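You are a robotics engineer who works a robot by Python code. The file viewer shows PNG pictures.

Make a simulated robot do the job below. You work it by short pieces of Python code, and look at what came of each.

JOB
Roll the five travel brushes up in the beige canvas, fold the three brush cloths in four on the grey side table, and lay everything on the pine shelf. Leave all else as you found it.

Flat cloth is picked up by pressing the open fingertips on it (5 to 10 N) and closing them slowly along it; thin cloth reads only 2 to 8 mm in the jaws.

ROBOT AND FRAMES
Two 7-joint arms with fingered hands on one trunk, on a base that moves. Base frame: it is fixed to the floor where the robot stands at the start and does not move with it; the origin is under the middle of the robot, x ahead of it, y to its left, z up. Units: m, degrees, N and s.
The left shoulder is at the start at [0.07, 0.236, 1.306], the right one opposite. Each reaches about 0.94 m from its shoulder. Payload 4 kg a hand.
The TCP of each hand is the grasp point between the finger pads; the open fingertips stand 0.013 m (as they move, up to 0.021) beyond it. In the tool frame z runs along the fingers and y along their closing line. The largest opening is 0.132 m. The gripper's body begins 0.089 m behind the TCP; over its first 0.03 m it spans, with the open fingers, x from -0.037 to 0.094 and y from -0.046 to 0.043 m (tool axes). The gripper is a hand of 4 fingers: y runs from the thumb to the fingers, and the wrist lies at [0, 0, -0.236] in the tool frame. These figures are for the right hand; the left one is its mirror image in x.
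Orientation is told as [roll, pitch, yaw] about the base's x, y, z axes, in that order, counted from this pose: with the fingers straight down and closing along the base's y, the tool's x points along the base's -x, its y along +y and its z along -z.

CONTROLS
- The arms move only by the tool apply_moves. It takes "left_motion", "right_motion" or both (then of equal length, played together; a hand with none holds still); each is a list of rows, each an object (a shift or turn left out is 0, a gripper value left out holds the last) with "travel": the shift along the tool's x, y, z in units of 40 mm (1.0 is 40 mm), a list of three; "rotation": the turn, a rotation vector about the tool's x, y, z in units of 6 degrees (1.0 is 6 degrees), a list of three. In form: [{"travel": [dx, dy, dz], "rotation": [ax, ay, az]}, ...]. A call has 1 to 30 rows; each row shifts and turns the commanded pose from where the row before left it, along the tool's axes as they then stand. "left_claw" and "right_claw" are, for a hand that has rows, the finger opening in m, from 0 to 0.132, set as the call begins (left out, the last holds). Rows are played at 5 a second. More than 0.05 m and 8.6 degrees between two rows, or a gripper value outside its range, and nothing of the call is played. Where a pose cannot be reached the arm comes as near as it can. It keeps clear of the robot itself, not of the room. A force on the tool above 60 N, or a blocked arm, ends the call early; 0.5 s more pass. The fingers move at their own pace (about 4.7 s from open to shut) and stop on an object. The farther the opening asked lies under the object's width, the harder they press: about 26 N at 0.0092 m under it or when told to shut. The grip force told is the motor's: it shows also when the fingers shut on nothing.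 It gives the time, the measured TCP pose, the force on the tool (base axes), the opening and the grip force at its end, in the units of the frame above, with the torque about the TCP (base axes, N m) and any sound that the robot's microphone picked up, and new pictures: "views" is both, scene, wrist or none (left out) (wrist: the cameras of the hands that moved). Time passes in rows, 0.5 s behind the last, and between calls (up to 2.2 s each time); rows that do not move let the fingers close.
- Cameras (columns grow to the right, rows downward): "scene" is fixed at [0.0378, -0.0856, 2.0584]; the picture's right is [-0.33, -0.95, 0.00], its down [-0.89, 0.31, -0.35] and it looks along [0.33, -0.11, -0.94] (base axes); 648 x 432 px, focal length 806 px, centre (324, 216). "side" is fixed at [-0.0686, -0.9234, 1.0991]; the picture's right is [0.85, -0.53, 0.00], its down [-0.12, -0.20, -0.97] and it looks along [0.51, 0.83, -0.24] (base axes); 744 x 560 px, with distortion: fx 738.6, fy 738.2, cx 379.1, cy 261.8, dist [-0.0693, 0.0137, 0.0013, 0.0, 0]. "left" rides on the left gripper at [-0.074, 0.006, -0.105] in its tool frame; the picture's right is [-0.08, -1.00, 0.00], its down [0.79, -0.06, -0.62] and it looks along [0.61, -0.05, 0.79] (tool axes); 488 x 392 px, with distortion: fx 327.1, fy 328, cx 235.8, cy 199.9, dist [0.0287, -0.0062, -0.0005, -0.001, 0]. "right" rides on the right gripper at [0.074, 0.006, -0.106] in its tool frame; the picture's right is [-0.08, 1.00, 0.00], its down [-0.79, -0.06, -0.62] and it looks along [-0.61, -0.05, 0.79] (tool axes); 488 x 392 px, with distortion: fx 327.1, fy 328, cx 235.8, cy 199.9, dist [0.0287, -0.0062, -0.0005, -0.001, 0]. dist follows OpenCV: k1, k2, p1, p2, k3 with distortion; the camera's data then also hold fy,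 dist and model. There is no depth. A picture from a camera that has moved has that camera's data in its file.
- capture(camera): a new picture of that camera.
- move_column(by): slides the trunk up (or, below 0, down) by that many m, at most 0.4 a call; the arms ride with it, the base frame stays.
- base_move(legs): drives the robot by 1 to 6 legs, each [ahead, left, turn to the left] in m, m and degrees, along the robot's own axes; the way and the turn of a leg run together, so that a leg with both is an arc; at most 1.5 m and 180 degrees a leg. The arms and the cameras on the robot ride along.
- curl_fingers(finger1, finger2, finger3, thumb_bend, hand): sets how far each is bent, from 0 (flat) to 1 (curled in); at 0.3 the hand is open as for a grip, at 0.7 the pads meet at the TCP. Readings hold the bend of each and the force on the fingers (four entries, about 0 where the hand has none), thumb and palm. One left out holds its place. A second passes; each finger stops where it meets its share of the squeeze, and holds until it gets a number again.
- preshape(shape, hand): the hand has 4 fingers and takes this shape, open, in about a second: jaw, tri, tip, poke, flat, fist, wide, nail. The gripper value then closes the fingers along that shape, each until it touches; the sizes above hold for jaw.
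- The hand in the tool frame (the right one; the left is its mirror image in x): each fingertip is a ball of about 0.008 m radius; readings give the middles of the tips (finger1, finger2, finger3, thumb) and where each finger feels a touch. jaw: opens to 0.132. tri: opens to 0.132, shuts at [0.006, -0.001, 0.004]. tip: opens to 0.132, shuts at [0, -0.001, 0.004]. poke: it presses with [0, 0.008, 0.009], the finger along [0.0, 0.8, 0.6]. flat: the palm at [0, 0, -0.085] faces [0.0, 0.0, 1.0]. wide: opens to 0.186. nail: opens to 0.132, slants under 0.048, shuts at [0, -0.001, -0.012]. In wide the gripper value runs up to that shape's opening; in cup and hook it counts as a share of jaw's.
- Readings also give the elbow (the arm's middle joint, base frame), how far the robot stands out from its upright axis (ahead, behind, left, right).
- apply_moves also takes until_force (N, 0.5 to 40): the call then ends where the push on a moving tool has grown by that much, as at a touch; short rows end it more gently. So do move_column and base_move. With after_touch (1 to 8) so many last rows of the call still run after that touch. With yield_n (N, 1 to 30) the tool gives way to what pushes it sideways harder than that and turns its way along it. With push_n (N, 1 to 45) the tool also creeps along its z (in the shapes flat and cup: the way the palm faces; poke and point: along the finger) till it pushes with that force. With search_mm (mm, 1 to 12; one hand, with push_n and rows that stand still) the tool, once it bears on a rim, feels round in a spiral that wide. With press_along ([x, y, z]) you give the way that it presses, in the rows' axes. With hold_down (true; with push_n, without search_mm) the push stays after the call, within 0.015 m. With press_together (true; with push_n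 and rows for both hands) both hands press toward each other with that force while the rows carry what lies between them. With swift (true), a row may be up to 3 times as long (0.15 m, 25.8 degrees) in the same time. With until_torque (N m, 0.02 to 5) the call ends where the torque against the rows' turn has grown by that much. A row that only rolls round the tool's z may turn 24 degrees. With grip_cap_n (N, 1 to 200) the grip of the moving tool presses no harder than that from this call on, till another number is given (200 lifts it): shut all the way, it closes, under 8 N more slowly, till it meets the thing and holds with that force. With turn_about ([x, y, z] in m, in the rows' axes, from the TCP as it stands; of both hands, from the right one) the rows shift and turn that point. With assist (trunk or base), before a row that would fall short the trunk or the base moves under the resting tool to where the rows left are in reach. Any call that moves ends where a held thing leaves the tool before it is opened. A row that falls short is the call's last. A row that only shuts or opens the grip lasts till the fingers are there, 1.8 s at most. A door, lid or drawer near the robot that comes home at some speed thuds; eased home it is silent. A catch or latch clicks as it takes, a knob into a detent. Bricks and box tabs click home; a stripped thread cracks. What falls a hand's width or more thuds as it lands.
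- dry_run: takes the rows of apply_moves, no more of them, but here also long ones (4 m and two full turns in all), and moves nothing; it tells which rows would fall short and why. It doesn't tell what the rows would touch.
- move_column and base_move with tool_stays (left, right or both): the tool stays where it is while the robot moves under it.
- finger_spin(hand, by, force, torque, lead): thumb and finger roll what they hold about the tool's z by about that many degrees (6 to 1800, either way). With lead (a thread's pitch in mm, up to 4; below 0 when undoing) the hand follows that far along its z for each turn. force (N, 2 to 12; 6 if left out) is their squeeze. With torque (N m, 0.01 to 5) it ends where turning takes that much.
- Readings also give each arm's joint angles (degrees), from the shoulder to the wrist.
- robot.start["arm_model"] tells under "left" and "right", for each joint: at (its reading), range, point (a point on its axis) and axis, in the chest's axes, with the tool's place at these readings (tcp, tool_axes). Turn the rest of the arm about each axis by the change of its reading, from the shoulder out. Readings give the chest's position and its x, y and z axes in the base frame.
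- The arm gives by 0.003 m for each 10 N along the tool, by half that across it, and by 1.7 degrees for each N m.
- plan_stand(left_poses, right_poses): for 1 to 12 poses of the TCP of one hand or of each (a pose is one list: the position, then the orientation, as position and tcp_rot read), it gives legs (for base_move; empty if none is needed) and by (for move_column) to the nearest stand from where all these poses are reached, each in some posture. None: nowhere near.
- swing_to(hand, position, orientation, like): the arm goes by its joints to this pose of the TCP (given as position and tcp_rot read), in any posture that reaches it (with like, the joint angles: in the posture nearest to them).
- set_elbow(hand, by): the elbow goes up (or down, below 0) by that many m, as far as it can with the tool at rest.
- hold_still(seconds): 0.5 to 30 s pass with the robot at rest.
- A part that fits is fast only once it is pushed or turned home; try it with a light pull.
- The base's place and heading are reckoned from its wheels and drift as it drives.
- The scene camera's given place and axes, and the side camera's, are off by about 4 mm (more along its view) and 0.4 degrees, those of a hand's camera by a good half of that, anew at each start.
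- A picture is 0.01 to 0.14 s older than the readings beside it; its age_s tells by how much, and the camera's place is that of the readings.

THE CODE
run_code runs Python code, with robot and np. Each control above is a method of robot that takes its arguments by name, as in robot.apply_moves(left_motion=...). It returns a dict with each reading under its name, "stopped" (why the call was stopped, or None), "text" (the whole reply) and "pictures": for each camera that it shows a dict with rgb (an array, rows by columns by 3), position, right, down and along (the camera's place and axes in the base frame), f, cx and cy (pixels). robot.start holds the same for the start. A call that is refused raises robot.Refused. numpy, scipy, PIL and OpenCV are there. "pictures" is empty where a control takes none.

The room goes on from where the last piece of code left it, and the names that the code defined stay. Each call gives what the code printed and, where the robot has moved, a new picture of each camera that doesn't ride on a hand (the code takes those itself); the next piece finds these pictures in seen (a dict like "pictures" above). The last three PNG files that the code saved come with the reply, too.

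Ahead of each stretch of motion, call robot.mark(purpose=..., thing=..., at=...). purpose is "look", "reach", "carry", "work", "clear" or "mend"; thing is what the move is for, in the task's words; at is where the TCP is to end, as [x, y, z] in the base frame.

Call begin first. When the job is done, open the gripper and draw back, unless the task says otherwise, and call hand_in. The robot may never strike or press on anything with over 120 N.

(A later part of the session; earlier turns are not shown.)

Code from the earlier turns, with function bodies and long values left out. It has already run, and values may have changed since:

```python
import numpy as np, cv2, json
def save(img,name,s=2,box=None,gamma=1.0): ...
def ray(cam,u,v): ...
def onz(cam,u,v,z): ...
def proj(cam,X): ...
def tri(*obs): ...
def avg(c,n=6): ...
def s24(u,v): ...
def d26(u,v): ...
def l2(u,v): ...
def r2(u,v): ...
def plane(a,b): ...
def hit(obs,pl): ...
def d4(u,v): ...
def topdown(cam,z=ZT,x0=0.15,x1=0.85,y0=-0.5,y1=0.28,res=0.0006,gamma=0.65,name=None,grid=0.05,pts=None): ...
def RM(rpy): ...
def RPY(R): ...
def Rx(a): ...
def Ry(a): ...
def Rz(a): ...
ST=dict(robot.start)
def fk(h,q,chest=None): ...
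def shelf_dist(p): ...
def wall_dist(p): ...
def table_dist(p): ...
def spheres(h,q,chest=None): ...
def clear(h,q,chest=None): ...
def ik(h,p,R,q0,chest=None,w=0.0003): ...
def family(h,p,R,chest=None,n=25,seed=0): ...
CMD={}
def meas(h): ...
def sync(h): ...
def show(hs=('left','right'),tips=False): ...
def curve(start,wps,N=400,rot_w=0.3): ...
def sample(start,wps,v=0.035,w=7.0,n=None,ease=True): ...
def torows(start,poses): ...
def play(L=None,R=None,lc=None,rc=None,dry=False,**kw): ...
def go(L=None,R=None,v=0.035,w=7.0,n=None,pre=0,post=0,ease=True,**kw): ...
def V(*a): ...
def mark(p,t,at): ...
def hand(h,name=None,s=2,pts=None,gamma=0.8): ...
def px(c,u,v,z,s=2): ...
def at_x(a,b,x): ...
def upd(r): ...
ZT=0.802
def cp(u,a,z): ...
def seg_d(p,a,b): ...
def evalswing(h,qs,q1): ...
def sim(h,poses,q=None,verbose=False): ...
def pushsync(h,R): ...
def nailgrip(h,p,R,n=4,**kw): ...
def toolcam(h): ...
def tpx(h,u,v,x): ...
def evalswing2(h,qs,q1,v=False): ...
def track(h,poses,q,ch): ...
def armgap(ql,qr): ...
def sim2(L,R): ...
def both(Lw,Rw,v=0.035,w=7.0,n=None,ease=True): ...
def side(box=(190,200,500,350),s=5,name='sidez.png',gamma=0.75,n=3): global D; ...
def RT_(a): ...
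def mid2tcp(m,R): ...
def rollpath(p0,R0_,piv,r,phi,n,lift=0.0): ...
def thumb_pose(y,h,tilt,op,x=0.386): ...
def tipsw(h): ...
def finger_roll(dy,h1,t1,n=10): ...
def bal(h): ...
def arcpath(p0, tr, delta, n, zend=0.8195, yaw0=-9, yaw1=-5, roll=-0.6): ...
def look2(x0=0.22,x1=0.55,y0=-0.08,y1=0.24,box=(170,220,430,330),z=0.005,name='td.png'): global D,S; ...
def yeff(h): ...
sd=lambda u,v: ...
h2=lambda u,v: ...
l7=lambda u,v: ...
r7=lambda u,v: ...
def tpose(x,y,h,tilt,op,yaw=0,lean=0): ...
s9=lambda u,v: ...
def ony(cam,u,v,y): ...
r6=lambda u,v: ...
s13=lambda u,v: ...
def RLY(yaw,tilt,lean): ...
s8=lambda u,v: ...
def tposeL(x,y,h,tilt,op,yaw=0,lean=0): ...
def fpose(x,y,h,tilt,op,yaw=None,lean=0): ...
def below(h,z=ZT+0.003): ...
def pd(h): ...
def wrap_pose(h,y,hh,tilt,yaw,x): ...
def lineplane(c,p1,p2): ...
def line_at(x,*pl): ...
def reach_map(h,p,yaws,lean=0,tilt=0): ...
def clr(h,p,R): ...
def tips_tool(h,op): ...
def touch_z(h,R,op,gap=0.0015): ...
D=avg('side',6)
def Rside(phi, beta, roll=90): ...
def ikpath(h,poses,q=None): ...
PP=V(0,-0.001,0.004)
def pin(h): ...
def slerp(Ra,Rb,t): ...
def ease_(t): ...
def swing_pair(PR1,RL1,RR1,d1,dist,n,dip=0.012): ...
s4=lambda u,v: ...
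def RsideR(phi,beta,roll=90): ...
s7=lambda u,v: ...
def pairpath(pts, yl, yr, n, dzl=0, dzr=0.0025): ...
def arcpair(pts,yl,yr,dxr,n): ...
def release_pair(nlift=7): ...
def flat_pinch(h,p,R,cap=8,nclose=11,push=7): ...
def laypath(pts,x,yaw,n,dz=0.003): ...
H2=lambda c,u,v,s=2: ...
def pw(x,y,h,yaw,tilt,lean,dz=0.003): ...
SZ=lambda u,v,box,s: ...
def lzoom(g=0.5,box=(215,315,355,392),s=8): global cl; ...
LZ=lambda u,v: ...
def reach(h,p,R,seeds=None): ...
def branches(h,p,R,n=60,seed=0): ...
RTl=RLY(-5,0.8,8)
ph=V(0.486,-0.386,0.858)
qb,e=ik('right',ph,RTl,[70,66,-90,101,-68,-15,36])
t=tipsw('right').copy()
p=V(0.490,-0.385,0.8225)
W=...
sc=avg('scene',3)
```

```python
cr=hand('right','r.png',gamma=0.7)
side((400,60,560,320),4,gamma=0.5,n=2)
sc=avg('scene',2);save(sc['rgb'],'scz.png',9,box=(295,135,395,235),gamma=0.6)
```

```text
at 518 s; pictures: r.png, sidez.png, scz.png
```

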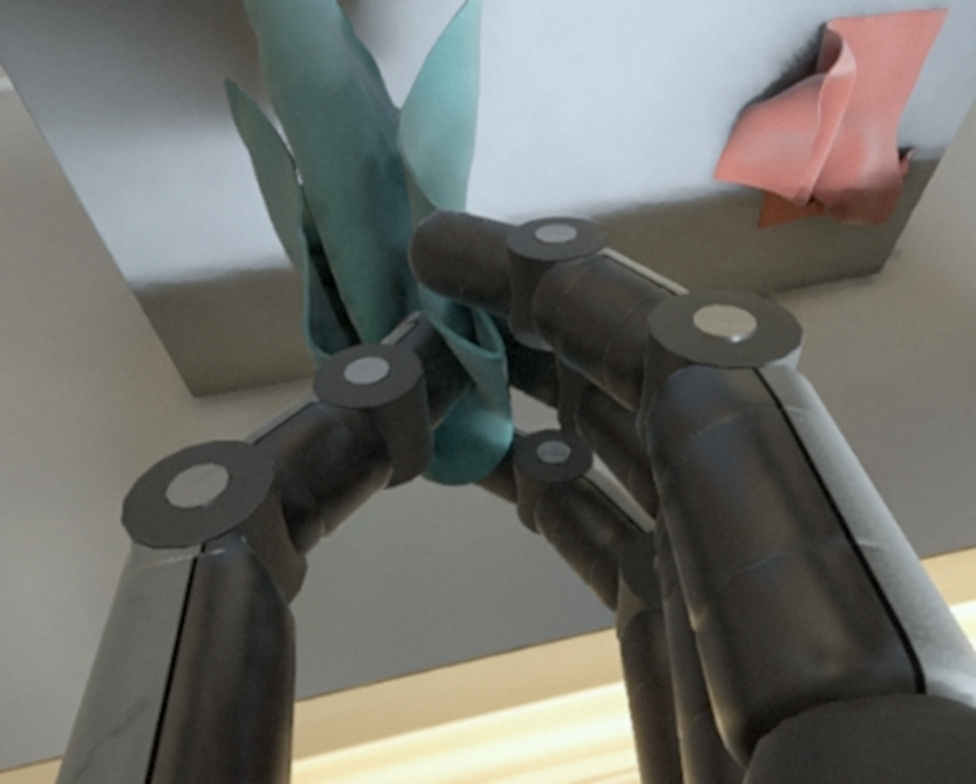

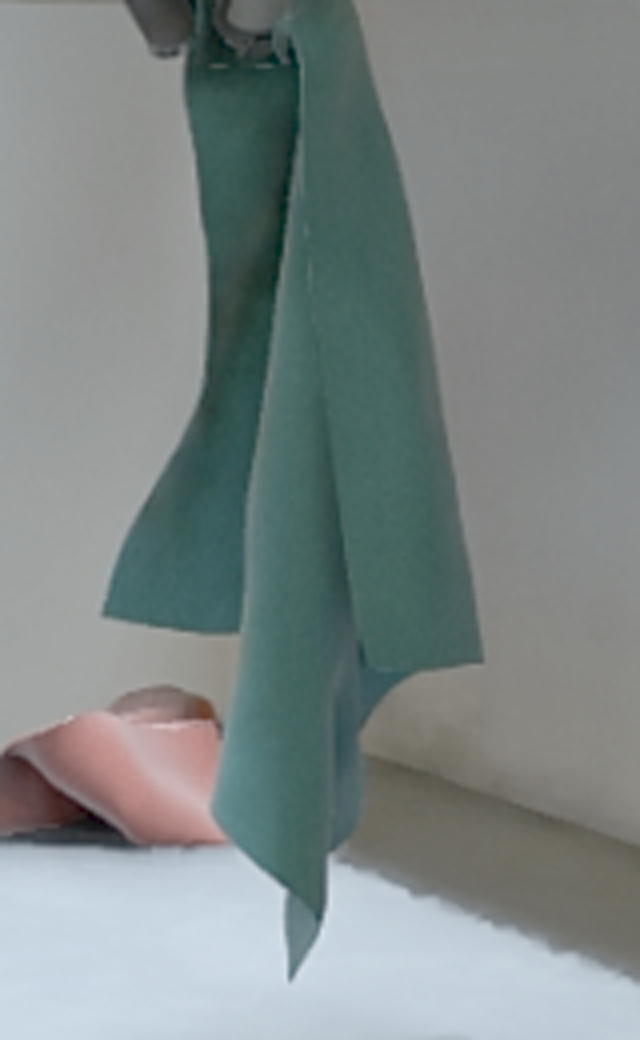

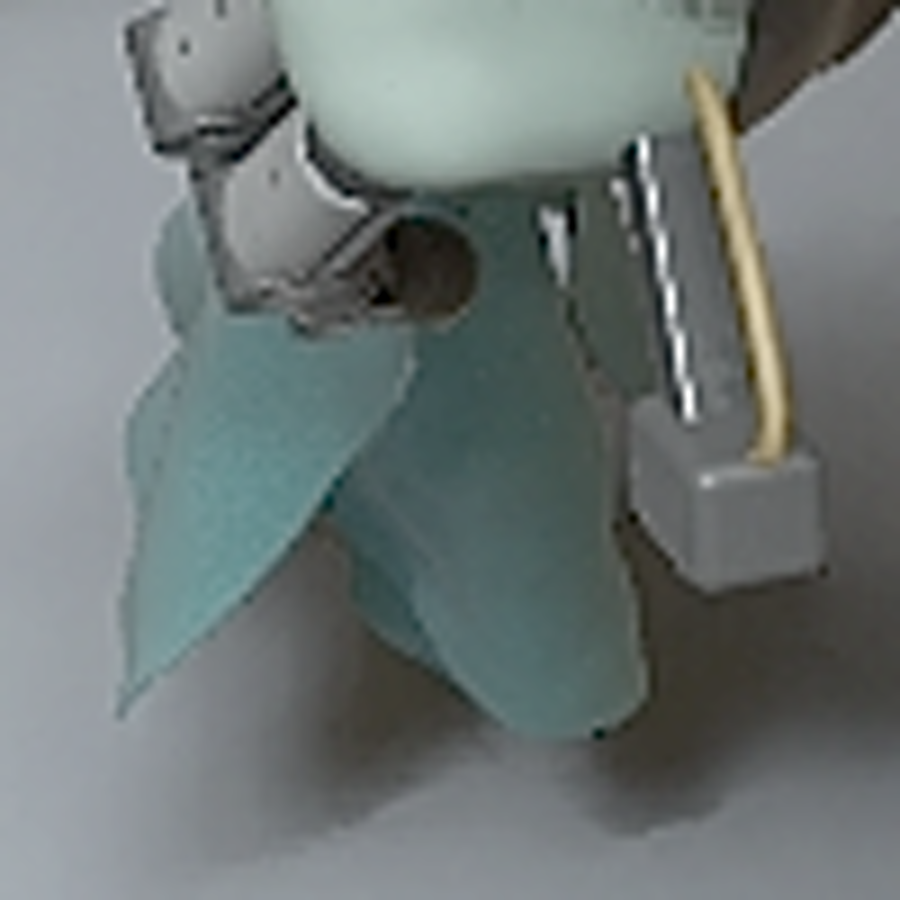

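```python
bs=(400,60);bc=(295,135)
Cn=tri((D,*SZ(103,616,bs,4)),(sc,*SZ(119,716,bc,9)));print('corner',Cn)
def curve_match(c1,pts1,c2,pts2,n=60):
    # for each point of curve 1, best triangulation along curve 2 (px coords)
    P2=np.array(pts2,float);s=np.r_[0,np.cumsum(np.linalg.norm(np.diff(P2,axis=0),axis=1))]
    T=np.linspace(0,s[-1],n);Q=np.stack([np.interp(T,s,P2[:,0]),np.interp(T,s,P2[:,1])],1)
    out=[]
    for u,v in pts1:
        best=min((tri((c1,u,v),(c2,*q)) for q in Q),key=lambda t:t[1][0]);out.append(best[0]);print('  ',best)
    return np.array(out)
print('upper edge');up=curve_match(D,[SZ(u,v,bs,4) for u,v in ((125,545),(160,475),(203,390))],sc,[SZ(u,v,bc,9) for u,v in ((119,716),(180,655),(250,595),(330,495),(410,380),(412,335))])
print('lower edge');lo=curve_match(D,[SZ(u,v,bs,4) for u,v in ((150,625),(200,633),(238,634))],sc,[SZ(u,v,bc,9) for u,v in ((119,716),(125,640),(130,560),(150,480),(185,380),(210,300))])
print('low corner on y',ony(D,*SZ(290,980,bs,4),-0.24))
```

```text
corner (array([ 0.4431, -0.2002,  0.9437]), [0.0019, 0.0019])
upper edge
   (array([ 0.442 , -0.2153,  0.9681]), [0.0002, 0.0002])
   (array([ 0.4436, -0.2303,  0.9906]), [0.0001, 0.0001])
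   (array([ 0.4475, -0.2453,  1.0165]), [0.0002, 0.0002])
lower edge
   (array([ 0.4587, -0.2063,  0.9411]), [0.0001, 0.0001])
   (array([ 0.4728, -0.2127,  0.9382]), [0.0, 0.0])
   (array([ 0.4827, -0.2189,  0.938 ]), [0.0001, 0.0001])
low corner on y [ 0.49   -0.24    0.0298]
at 518 s; pictures: none, as the robot has not moved
```

```python
U=lambda v:np.array(v,float)/np.linalg.norm(v)
Cc=Cn[0];e1=U(up[1]-Cc);e2=U(lo[1]-Cc);nn=U(np.cross(e1,e2));print(e1,e2,nn)
def rollto(R,n,frac=1.0):
    # roll about tool z so that tool y is nearest to +-n
    n=n if R[:,1]@n>0 else -n
    a=np.degrees(np.arctan2(-(R[:,0]@n),R[:,1]@n));return R@Rz(a*frac),a
for phi,beta,fr in ((-40,28,0),(-40,28,0.7),(-38,22,0.7),(-35,25,0.7)):
    RL,a=rollto(Rside(phi,beta),nn,fr)
    tgt=Cc+0.016*e1+0.016*e2-RL@PP
    print(phi,beta,round(a),'mis',round(np.degrees(np.arccos(abs(RL[:,1]@nn)))),'z.e1',round(RL[:,2]@e1,2),'x.e1',round(RL[:,0]@e1,2))
    so=tgt-0.06*RL[:,2]
    W=sample(CMD['left'],[(so+V(-0.01,0.06,0.01),slerp(CMD['left'][1],RL,0.75)),(so,RL)],n=14)+sample((so,RL),[(tgt,RL)],n=4)
    q=sim('left',W);print('gap',armgap(q,np.array(ST['right_joint angles'])))
    play(L=W,dry=True)
```

```text
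[ 0.00897177 -0.54010085  0.84155248] [ 0.90855432 -0.38238818 -0.1682508 ] [0.41377876 0.76816008 0.48858697]
-40 28 22 mis 31 z.e1 -0.08 x.e1 0.91
sim left end q [  92.   -7. -128.  110.  -13.  -66.   44.] err 0.0 {'shelf': 0.149, 'wall': 0.338, 'table': 0.117}
gap 0.157
every row is in reach
left fingertips at the last pose, as now bent (base frame): [[0.435, -0.226, 0.936], [0.443, -0.233, 0.956], [0.452, -0.239, 0.976], [0.472, -0.197, 0.956]]
-40 28 22 mis 24 z.e1 -0.08 x.e1 0.99
sim left end q [  95.  -10. -130.  110.  -17.  -66.   37.] err 0.0 {'shelf': 0.156, 'wall': 0.338, 'table': 0.118}
gap 0.154
every row is in reach
left fingertips at the last pose, as now bent (base frame): [[0.438, -0.219, 0.931], [0.442, -0.23, 0.95], [0.446, -0.241, 0.97], [0.474, -0.199, 0.962]]
-38 22 25 mis 20 z.e1 -0.0 x.e1 0.99
sim left end q [  96.  -16. -136.  109.  -11.  -73.   39.] err 0.0 {'shelf': 0.168, 'wall': 0.338, 'table': 0.104}
gap 0.163
every row is in reach
left fingertips at the last pose, as now bent (base frame): [[0.441, -0.22, 0.929], [0.443, -0.231, 0.95], [0.445, -0.241, 0.97], [0.473, -0.198, 0.963]]
-35 25 25 mis 19 z.e1 -0.07 x.e1 0.99
sim left end q [  95.  -18. -129.  107.  -38.  -71.   60.] err 0.0 {'shelf': 0.132, 'wall': 0.338, 'table': 0.111}
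gap 0.127
every row is in reach
left fingertips at the last pose, as now bent (base frame): [[0.44, -0.22, 0.93], [0.444, -0.231, 0.95], [0.447, -0.242, 0.97], [0.473, -0.198, 0.963]]
at 518 s; pictures: scene, side
```

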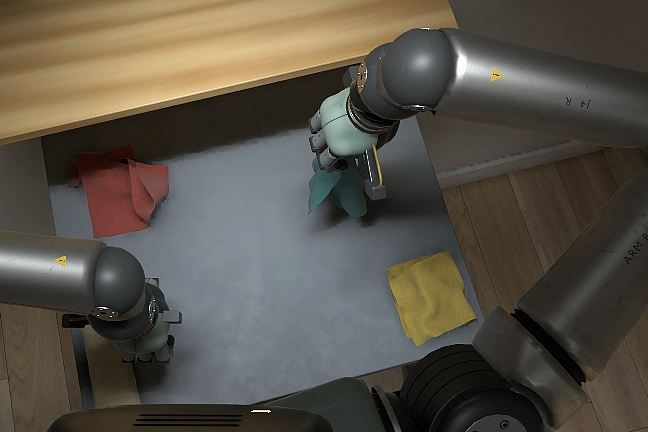

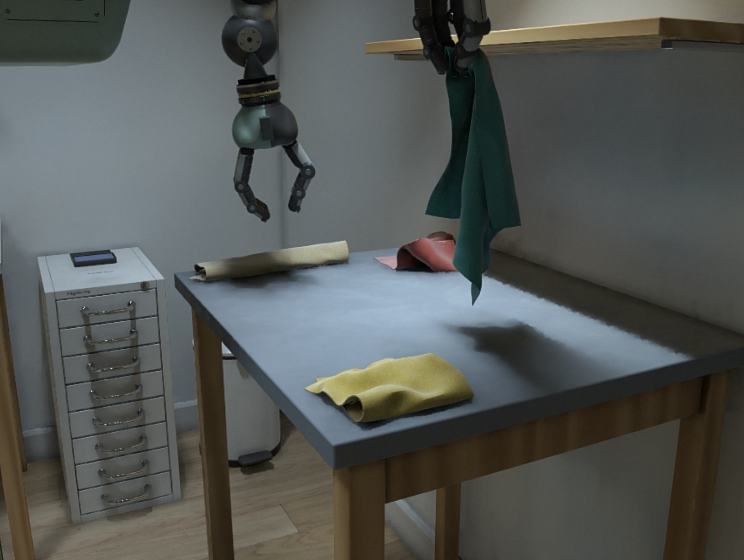

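```python
RL,a=rollto(Rside(-40,26),nn,0.7)
tgt=Cc+0.016*e1+0.016*e2-RL@PP
so=tgt-0.055*RL[:,2]
W=sample(CMD['left'],[(so+V(-0.012,0.06,0.005),slerp(CMD['left'][1],RL,0.75)),(so,RL)],n=14)
mark('reach','teal brush cloth: free corner',list(tgt))
play(L=W,lc=0.04)
show(['left'],True)
cl=hand('left','l.png',gamma=0.6,pts=np.array([Cc,Cc+0.016*e1+0.016*e2,up[1],lo[1]]))
side((350,130,560,320),5,gamma=0.5,n=2)
sc=avg('scene',2);save(sc['rgb'],'scz.png',7,box=(255,135,395,265),gamma=0.6)
```

```text
t 521.3 stopped None chest z 1.3045
left [0.4159, -0.1808, 0.9814] [-29.4, 59.9, 106.9] F [-0.1, 1.1, -1.2] open 0.0396 grip 0.1 ff [0.0, 0.0, 0.0, 0.0, 0.1, 0.0] q [93.4, -3.7, -128.8, 122.0, -8.5, -76.3, 24.7] cmd-meas [ 0.5 -0.7 -1.3] {'shelf': 0.158, 'wall': 0.338, 'table': 0.14}
   tips [[-0.0232, 0.0275, 0.0051], [-0.0003, 0.0279, 0.0062], [0.0231, 0.0282, 0.0049], [0.0, -0.0299, 0.0044]] bend [0.58, 0.58, 0.58, 0.58]
at 522 s; pictures: scene, side, l.png, sidez.png, scz.png
```

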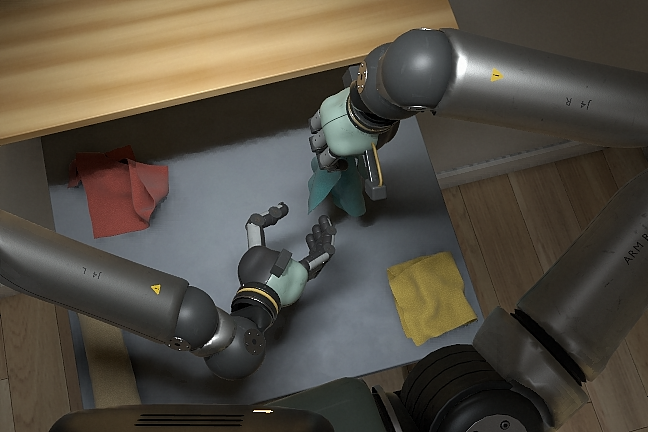

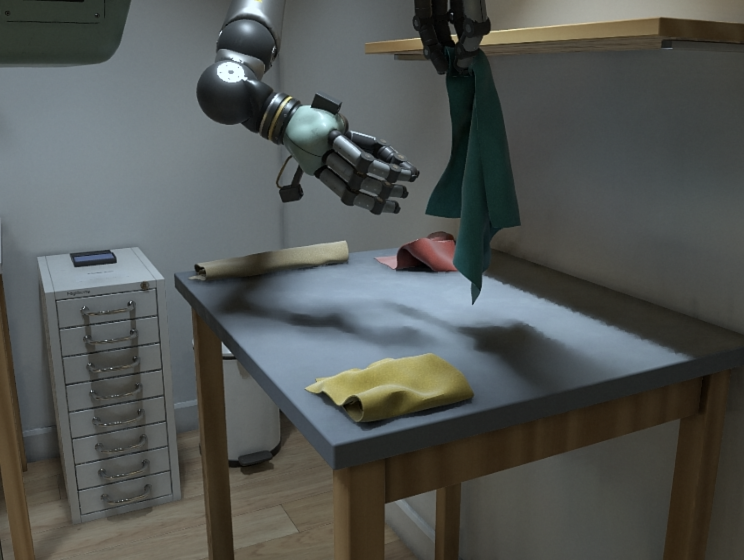

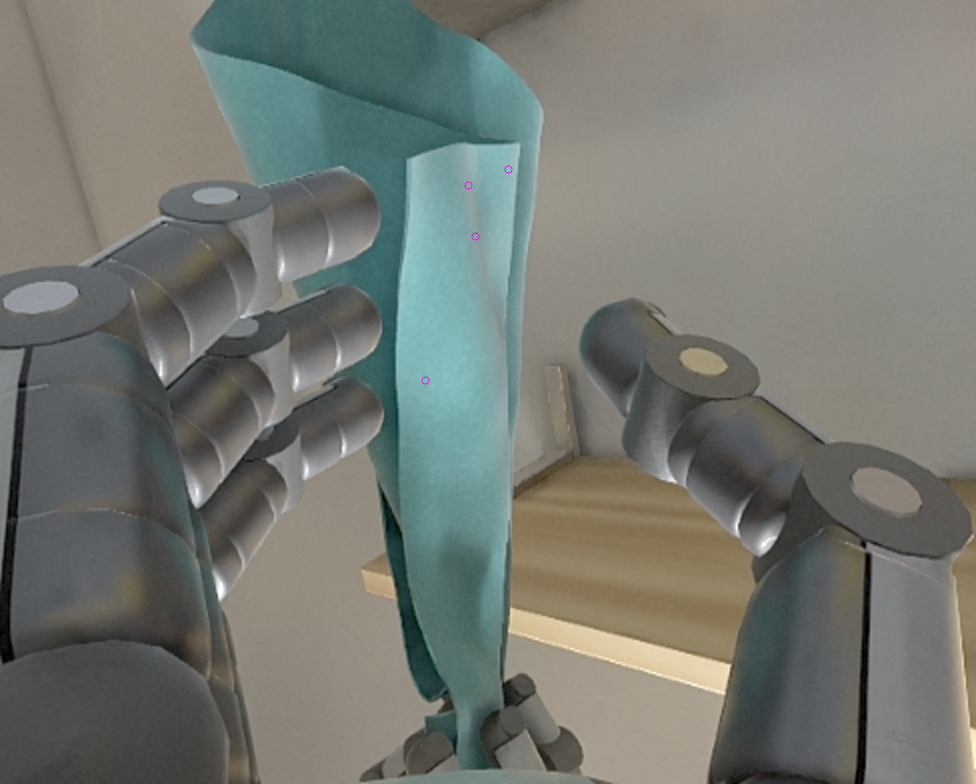

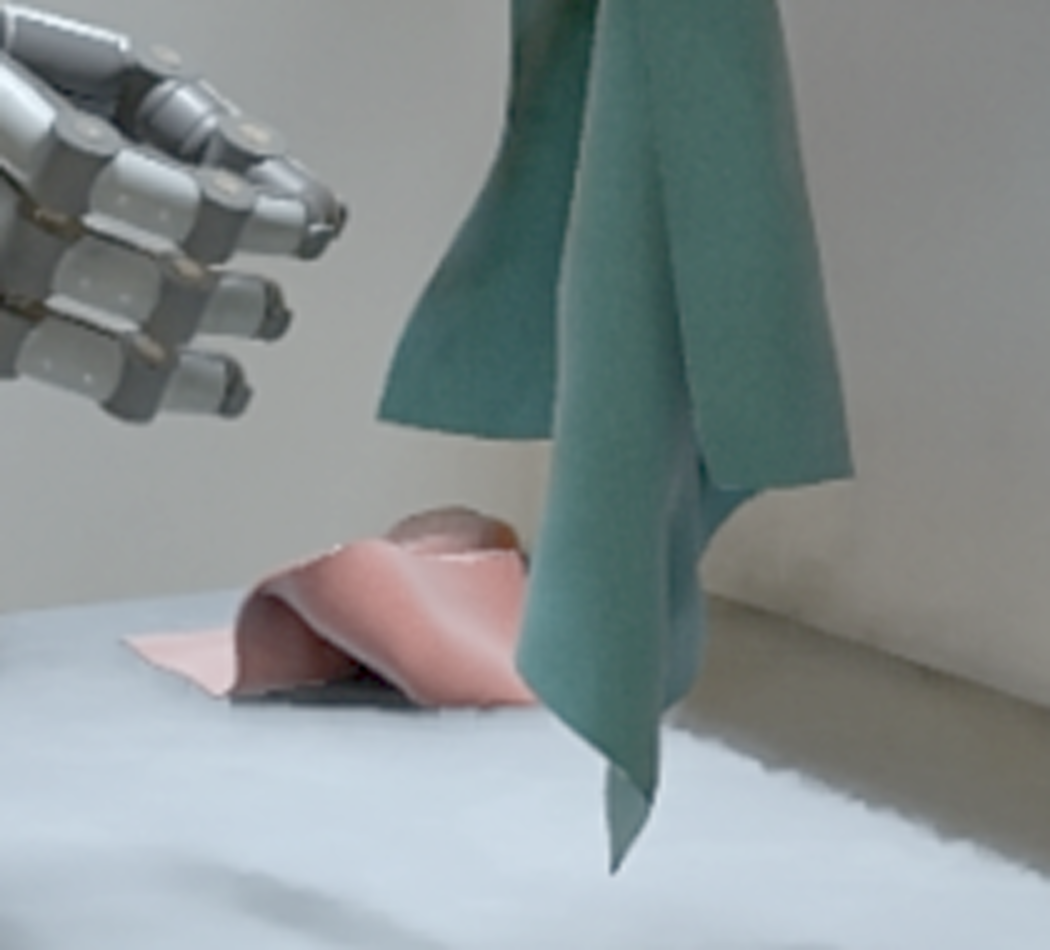

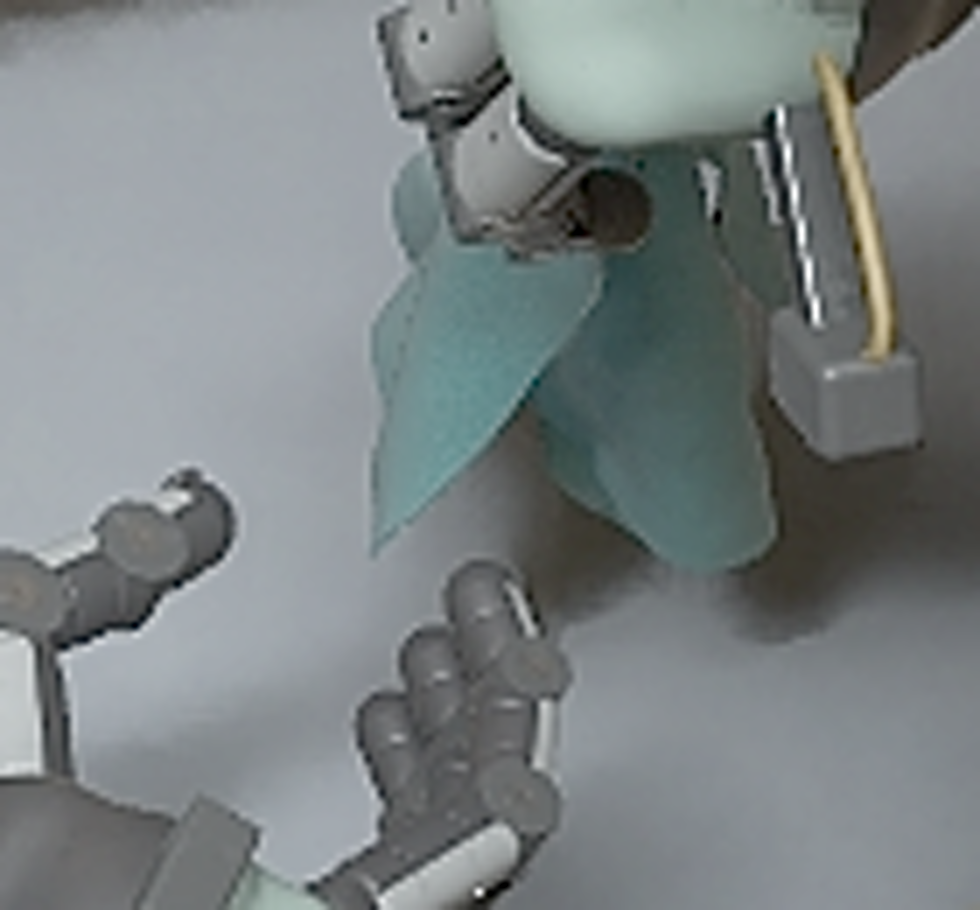

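```python
bs=(350,130);bc=(255,135)
T=tipsw('left')+[0,0,ZT]
def toz(c,P,box,s): return ((proj(c,P)-np.array(box)+.5)*s-.5).round(0)
print('side tips',toz(D,T,bs,5).tolist());print('scene tips',toz(sc,T,bc,7).tolist())
cl=hand('left','l.png',gamma=0.6,pts=T)
print('corner fixed',tri((D,*SZ(378,419,bs,5)),(sc,*SZ(373,556,bc,7))))
print('corner L+side',tri((D,*SZ(378,419,bs,5)),H2(cl,407,158)),'L+scene',tri((sc,*SZ(373,556,bc,7)),H2(cl,407,158)))
print('middle tip fixed',tri((D,*SZ(263,307,bs,5)),(sc,*SZ(430,655,bc,7))),T[1],'thumb',T[3])
```

```text
side tips [[189.0, 399.0], [229.0, 323.0], [263.0, 240.0], [279.0, 231.0]]
scene tips [[402.0, 746.0], [450.0, 682.0], [496.0, 621.0], [204.0, 541.0]]
corner fixed (array([ 0.443 , -0.2002,  0.9441]), [0.0018, 0.0018])
corner L+side (array([ 0.4365, -0.2102,  0.941 ]), [0.0058, 0.0058]) L+scene (array([ 0.4382, -0.204 ,  0.9372]), [0.0067, 0.0067])
middle tip fixed (array([ 0.4081, -0.2014,  0.9741]), [0.002, 0.002]) [ 0.4003 -0.2026  0.9716] thumb [ 0.4402 -0.1636  0.9868]
at 522 s; pictures: l.png
```

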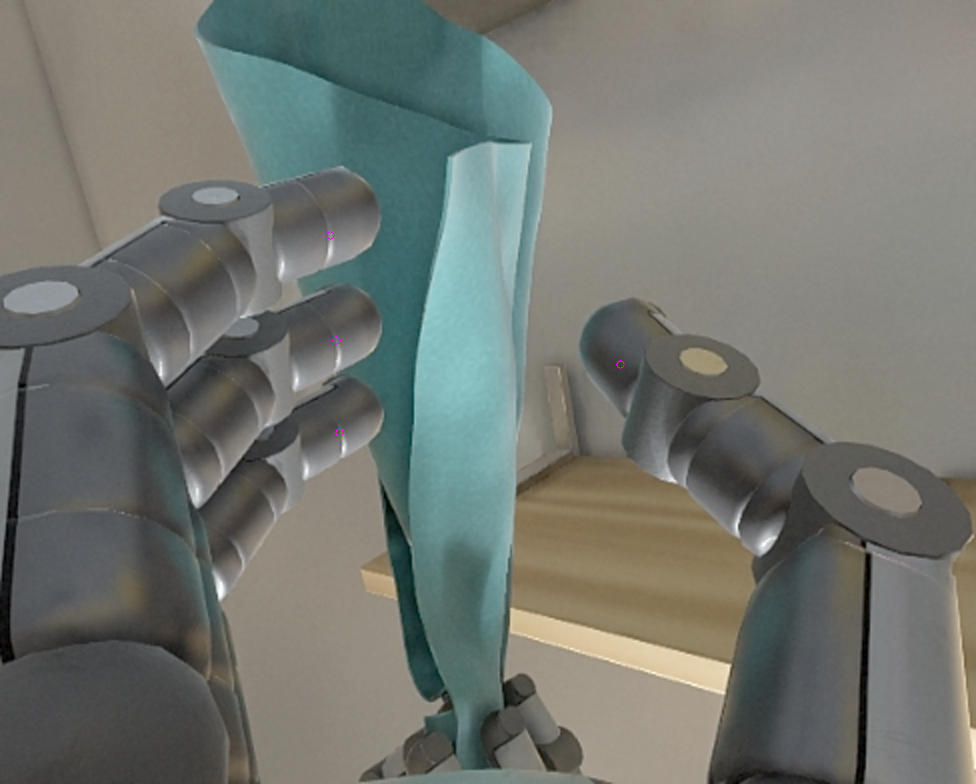

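```python
offL=V(0.007,0.001,0.003)
tgt=Cc-offL+0.0165*e1+0.0175*e2-RL@PP
go(L=[(tgt,RL)],n=5)
cl=hand('left','l.png',gamma=0.6)
side((350,130,560,320),5,gamma=0.5,n=1)
sc=avg('scene',1);save(sc['rgb'],'scz.png',7,box=(255,135,395,265),gamma=0.6)
```

```text
at 523 s; pictures: scene, side, l.png, sidez.png, scz.png
```

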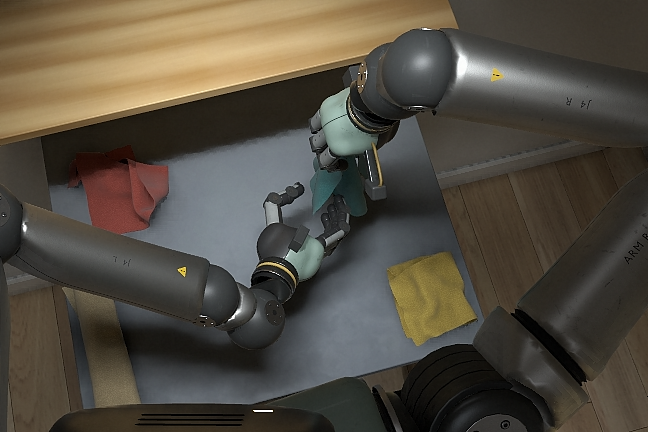

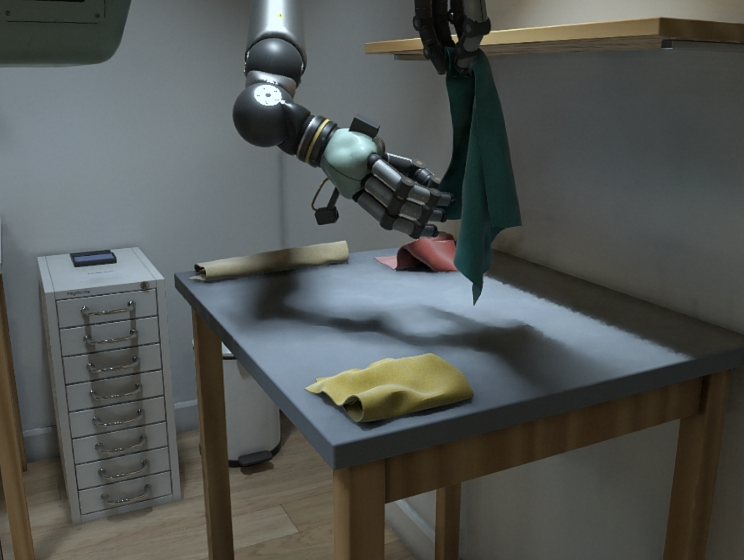

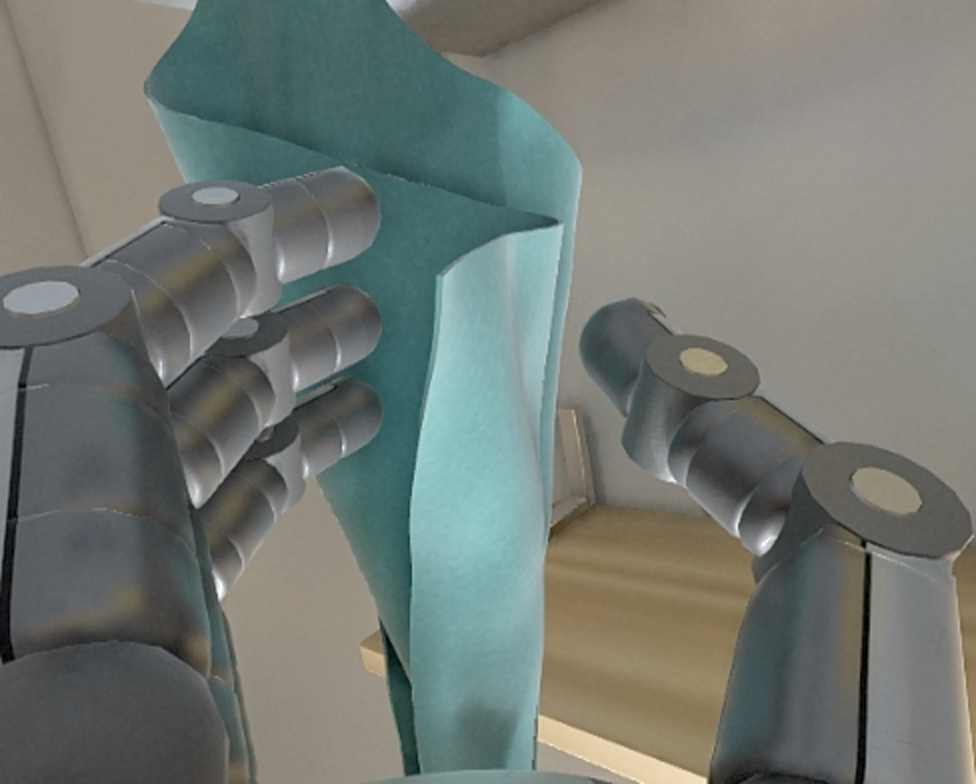

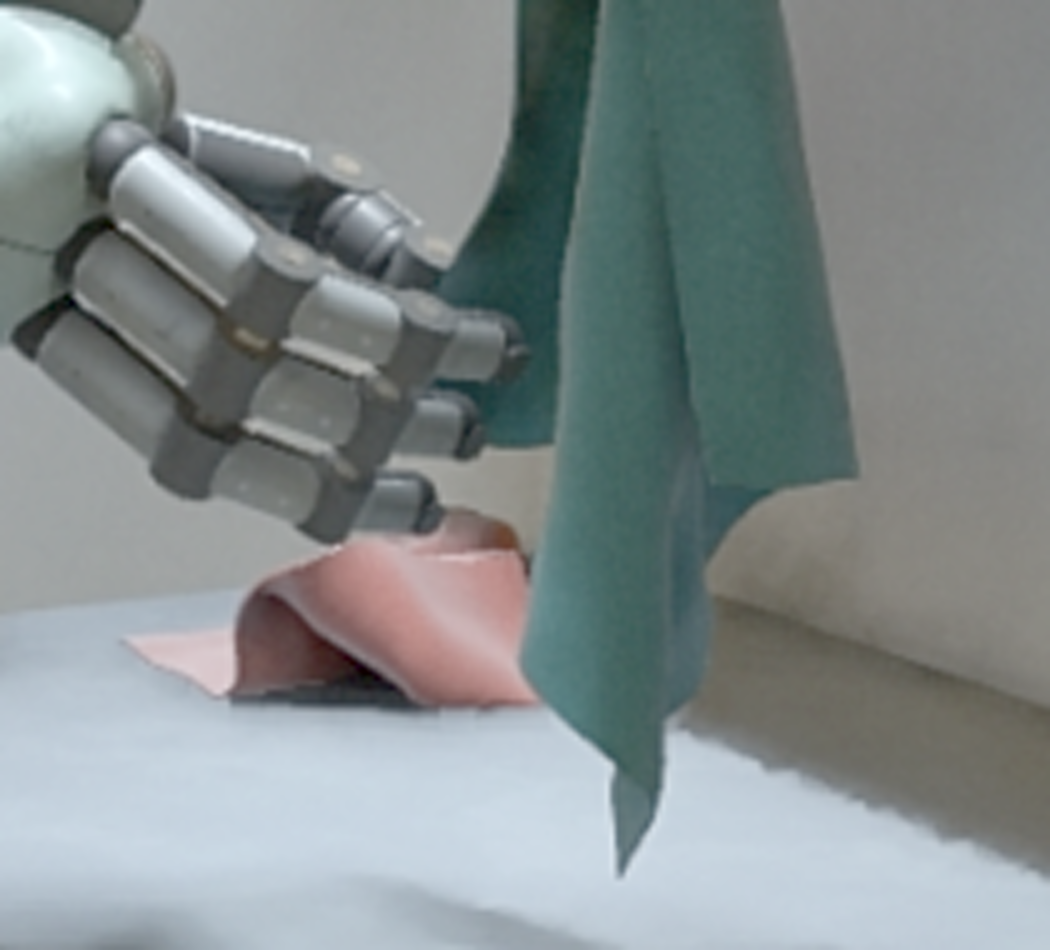

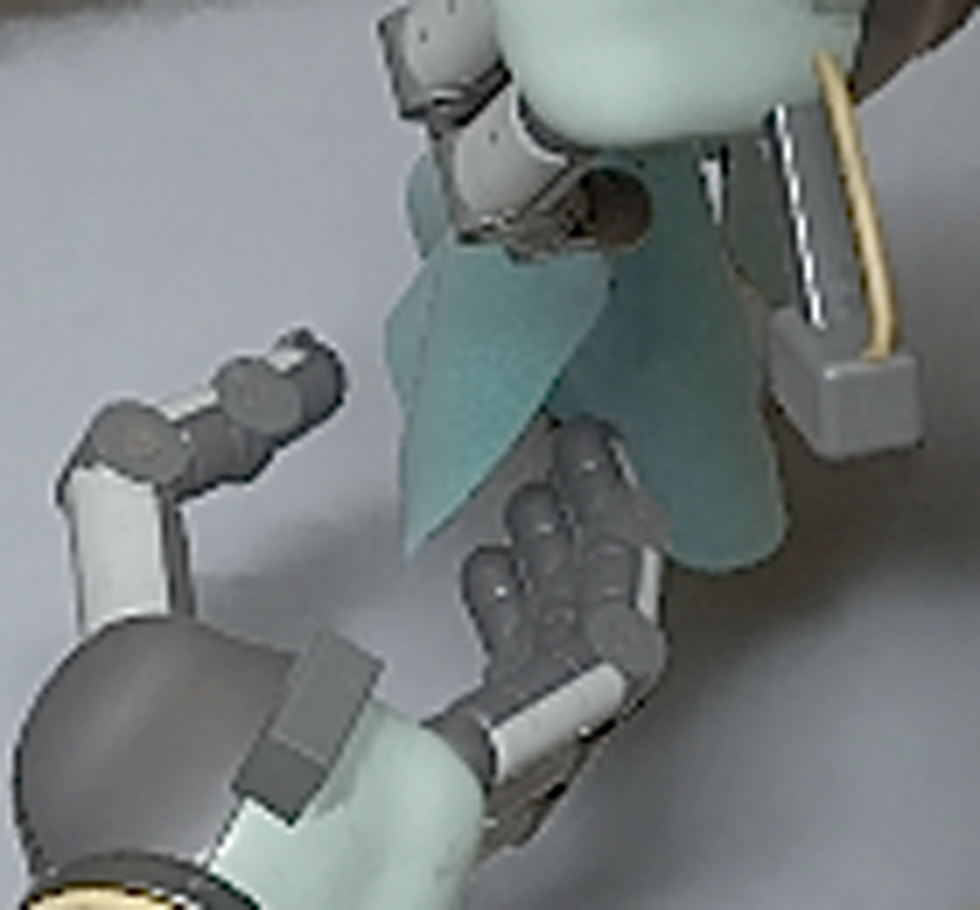

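```python
play(L=[CMD['left']]*9,lc=0,grip_cap_n=8)
show(['left'],True);print(pd('left'))
cl=hand('left','l.png',gamma=0.6)
sc=avg('scene',1);save(sc['rgb'],'scz.png',7,box=(255,135,395,265),gamma=0.6)
```

```text
t 527.3 stopped None chest z 1.3045
left [0.4483, -0.215, 0.9546] [-29.4, 59.9, 106.9] F [-0.1, 0.6, -0.7] open 0.0 grip 8.1 ff [0.0, 0.0, 0.0, 0.1, 0.0, 0.0] q [92.2, -8.4, -131.0, 111.3, -6.1, -69.9, 25.0] cmd-meas [ 0.4 -0.2 -1.5] {'shelf': 0.154, 'wall': 0.341, 'table': 0.113}
   tips [[-0.0234, -0.0006, 0.0038], [-0.0009, 0.0084, 0.0079], [0.0232, -0.0024, 0.0038], [-0.0003, -0.0077, 0.0043]] bend [0.74, 0.69, 0.74, 0.7]
0.0161
at 527 s; pictures: scene, side, l.png, scz.png
```

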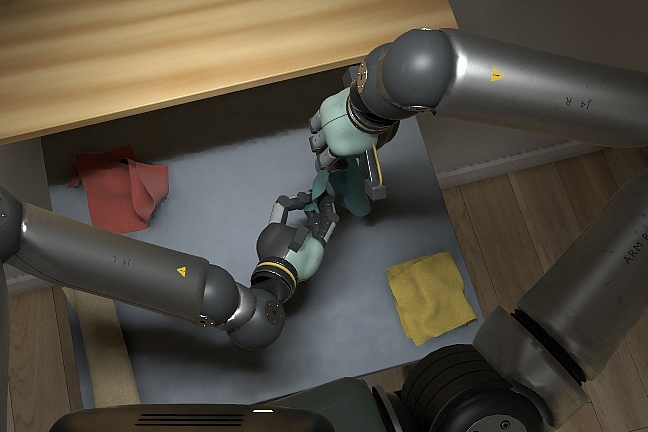

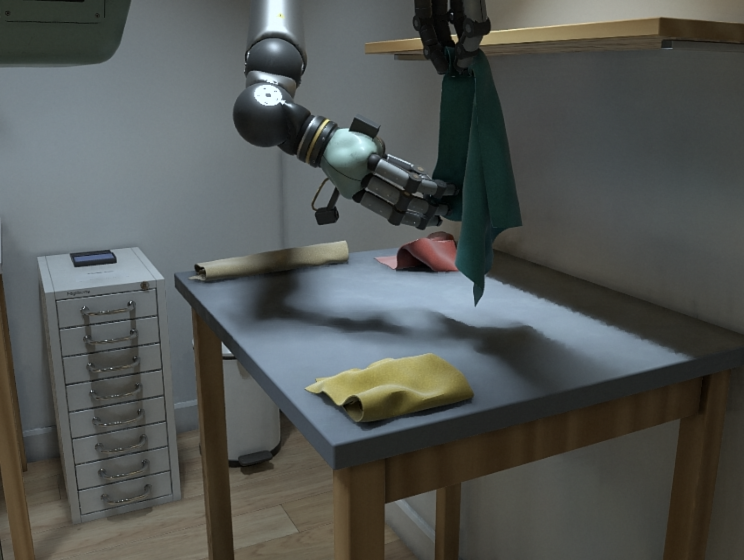

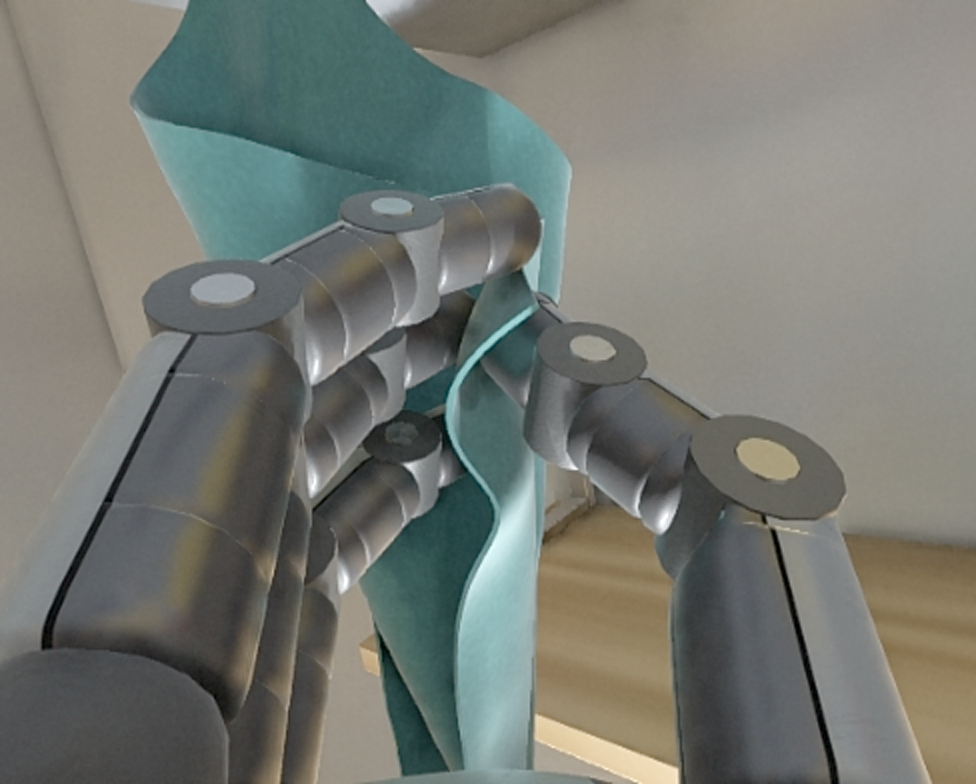

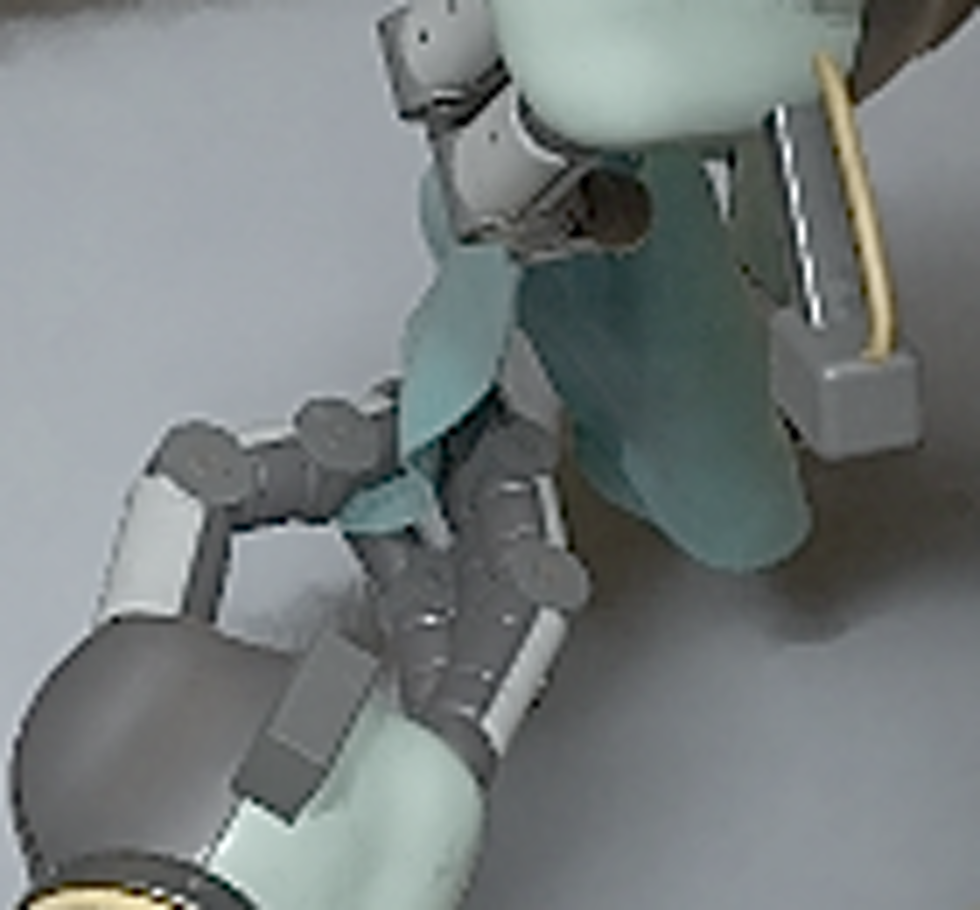

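```python
RL2=RLY(90,0,4);RR2=RsideR(75,28)
RL1=slerp(CMD['left'][1],RL2,0.6);RR1=RLY(10,26,8)
PL1=V(0.435,-0.135,1.05);PR1=V(0.43,-0.285,1.02)
Lp,Rp=swing_pair(PR1,RL1,RR1,PL1-PR1,np.linalg.norm(PL1-PR1),9,dip=0.005)
L2=sample(Lp[-1],[(V(0.42,-0.08,1.12)-RL2@PP,RL2)],n=8);L2=[Lp[-1]]*2+L2
R2=[Rp[-1]]*2+sample(Rp[-1],[(V(0.405,-0.295,1.02),slerp(RR1,RR2,0.5)),(V(0.385,-0.27,0.995),RR2)],n=12)
L2=L2+[L2[-1]]*(len(R2)-len(L2))
sim2(Lp+L2,Rp+R2)
play(Lp+L2,Rp+R2,dry=True)
print([round(np.linalg.norm(a[0]-b[0]),3) for a,b in zip(Lp+L2,Rp+R2)])
```

```text
gap 0.143 shelf 0.072 table 0.115 err 0.0 [ 127.   -1. -105.  104.  -66.   29.   16.] [ 105.   99. -131.  120.  -31.   36.  -48.]
every row is in reach
left fingertips at the last pose, as now bent (base frame): [[0.419, -0.055, 1.122], [0.411, -0.078, 1.116], [0.42, -0.101, 1.121], [0.426, -0.078, 1.122]]
right fingertips at the last pose, as now bent (base frame): [[0.385, -0.277, 0.973], [0.379, -0.261, 0.991], [0.391, -0.256, 1.013], [0.394, -0.267, 0.993]]
[np.float64(0.172), np.float64(0.169), np.float64(0.165), np.float64(0.161), np.float64(0.158), np.float64(0.157), np.float64(0.156), np.float64(0.155), np.float64(0.155), np.float64(0.155), np.float64(0.155), np.float64(0.161), np.float64(0.173), np.float64(0.187), np.float64(0.199), np.float64(0.212), np.float64(0.224), np.float64(0.234), np.float64(0.239), np.float64(0.237), np.float64(0.235), np.float64(0.233), np.float64(0.232)]
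at 527 s; pictures: scene, side
```

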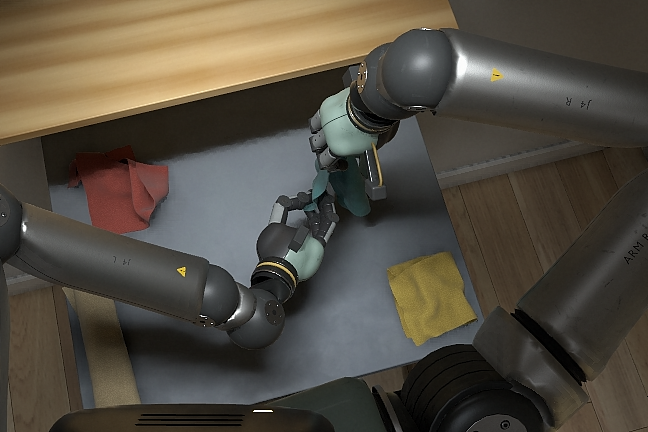

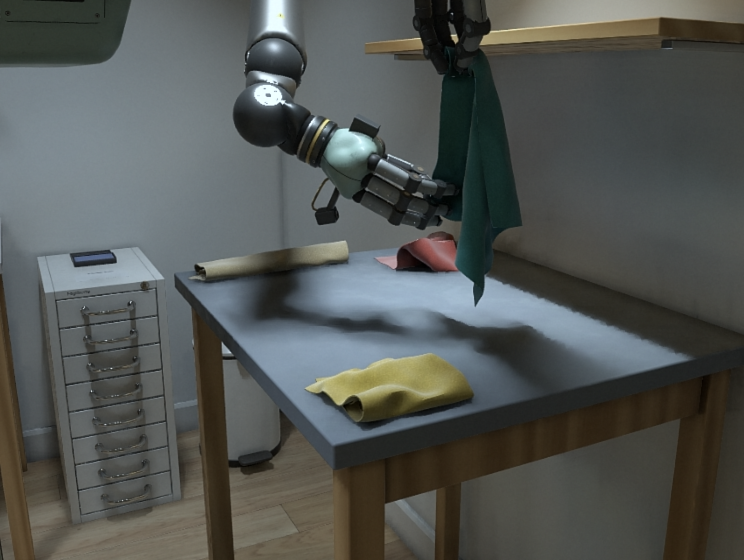

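```python
PL1=V(0.44,-0.115,1.055);PR1=V(0.435,-0.265,1.025)
Lp,Rp=swing_pair(PR1,RL1,RR1,PL1-PR1,np.linalg.norm(PL1-PR1),9,dip=0.005)
L2=[Lp[-1]]*2+sample(Lp[-1],[(V(0.435,-0.05,1.125)-RL2@PP,RL2)],n=8)
R2=[Rp[-1]]*2+sample(Rp[-1],[(V(0.42,-0.27,1.025),slerp(RR1,RR2,0.5)),(V(0.405,-0.235,1.0),RR2)],n=12)
L2=L2+[L2[-1]]*(len(R2)-len(L2))
sim2(Lp+L2,Rp+R2)
r=play(Lp+L2,Rp+R2,dry=True)
if 'every row is in reach' in r['text']:
    mark('work','teal brush cloth: hand it over to the left',list(Lp[-1][0]))
    play(Lp,Rp)
    print(pd('left'),pd('right'),ST['left_force'])
    side((330,40,600,350),3,gamma=0.6,n=1,name='s1.png')
    mark('reach','teal brush cloth: second corner',list(R2[-1][0]))
    play(L2,R2,rc=0.04)
    show()
    cr=hand('right','r.png',gamma=0.6)
```

```text
gap 0.143 shelf 0.069 table 0.116 err 0.0 [ 130.    3. -109.  106.  -63.   30.   14.] [ 102.   93. -130.  122.  -23.   32.  -42.]
every row is in reach
left fingertips at the last pose, as now bent (base frame): [[0.434, -0.026, 1.127], [0.426, -0.049, 1.121], [0.435, -0.072, 1.126], [0.441, -0.049, 1.126]]
right fingertips at the last pose, as now bent (base frame): [[0.405, -0.242, 0.978], [0.399, -0.226, 0.996], [0.41, -0.222, 1.019], [0.414, -0.233, 0.998]]
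0.0161 0.0163 [-0.7, -1.1, -1.8]
t 534.6 stopped None chest z 1.3048
left [0.433, -0.048, 1.1291] [-4.0, 0.3, 90.2] F [-0.4, 0.2, -0.6] open 0.0 grip 7.6 ff [0.0, 0.1, 0.0, 0.1, 0.1, 0.1] q [124.8, 5.4, -102.6, 106.8, -71.3, 26.3, 12.7] cmd-meas [ 0.7 -2.  -0.2] {'shelf': 0.114, 'wall': 0.327, 'table': 0.391}
right [0.4046, -0.2348, 1.0004] [0.5, -62.2, 74.6] F [0.4, 0.4, -0.2] open 0.0396 grip 0.1 ff [0.1, 0.0, 0.1, 0.0, 0.1, 0.0] q [99.0, 93.4, -127.2, 122.5, -23.1, 31.5, -42.1] cmd-meas [ 0.4 -0.2 -0.4] {'shelf': 0.141, 'wall': 0.351, 'table': 0.163}
at 535 s; pictures: scene, side, s1.png, r.png
```

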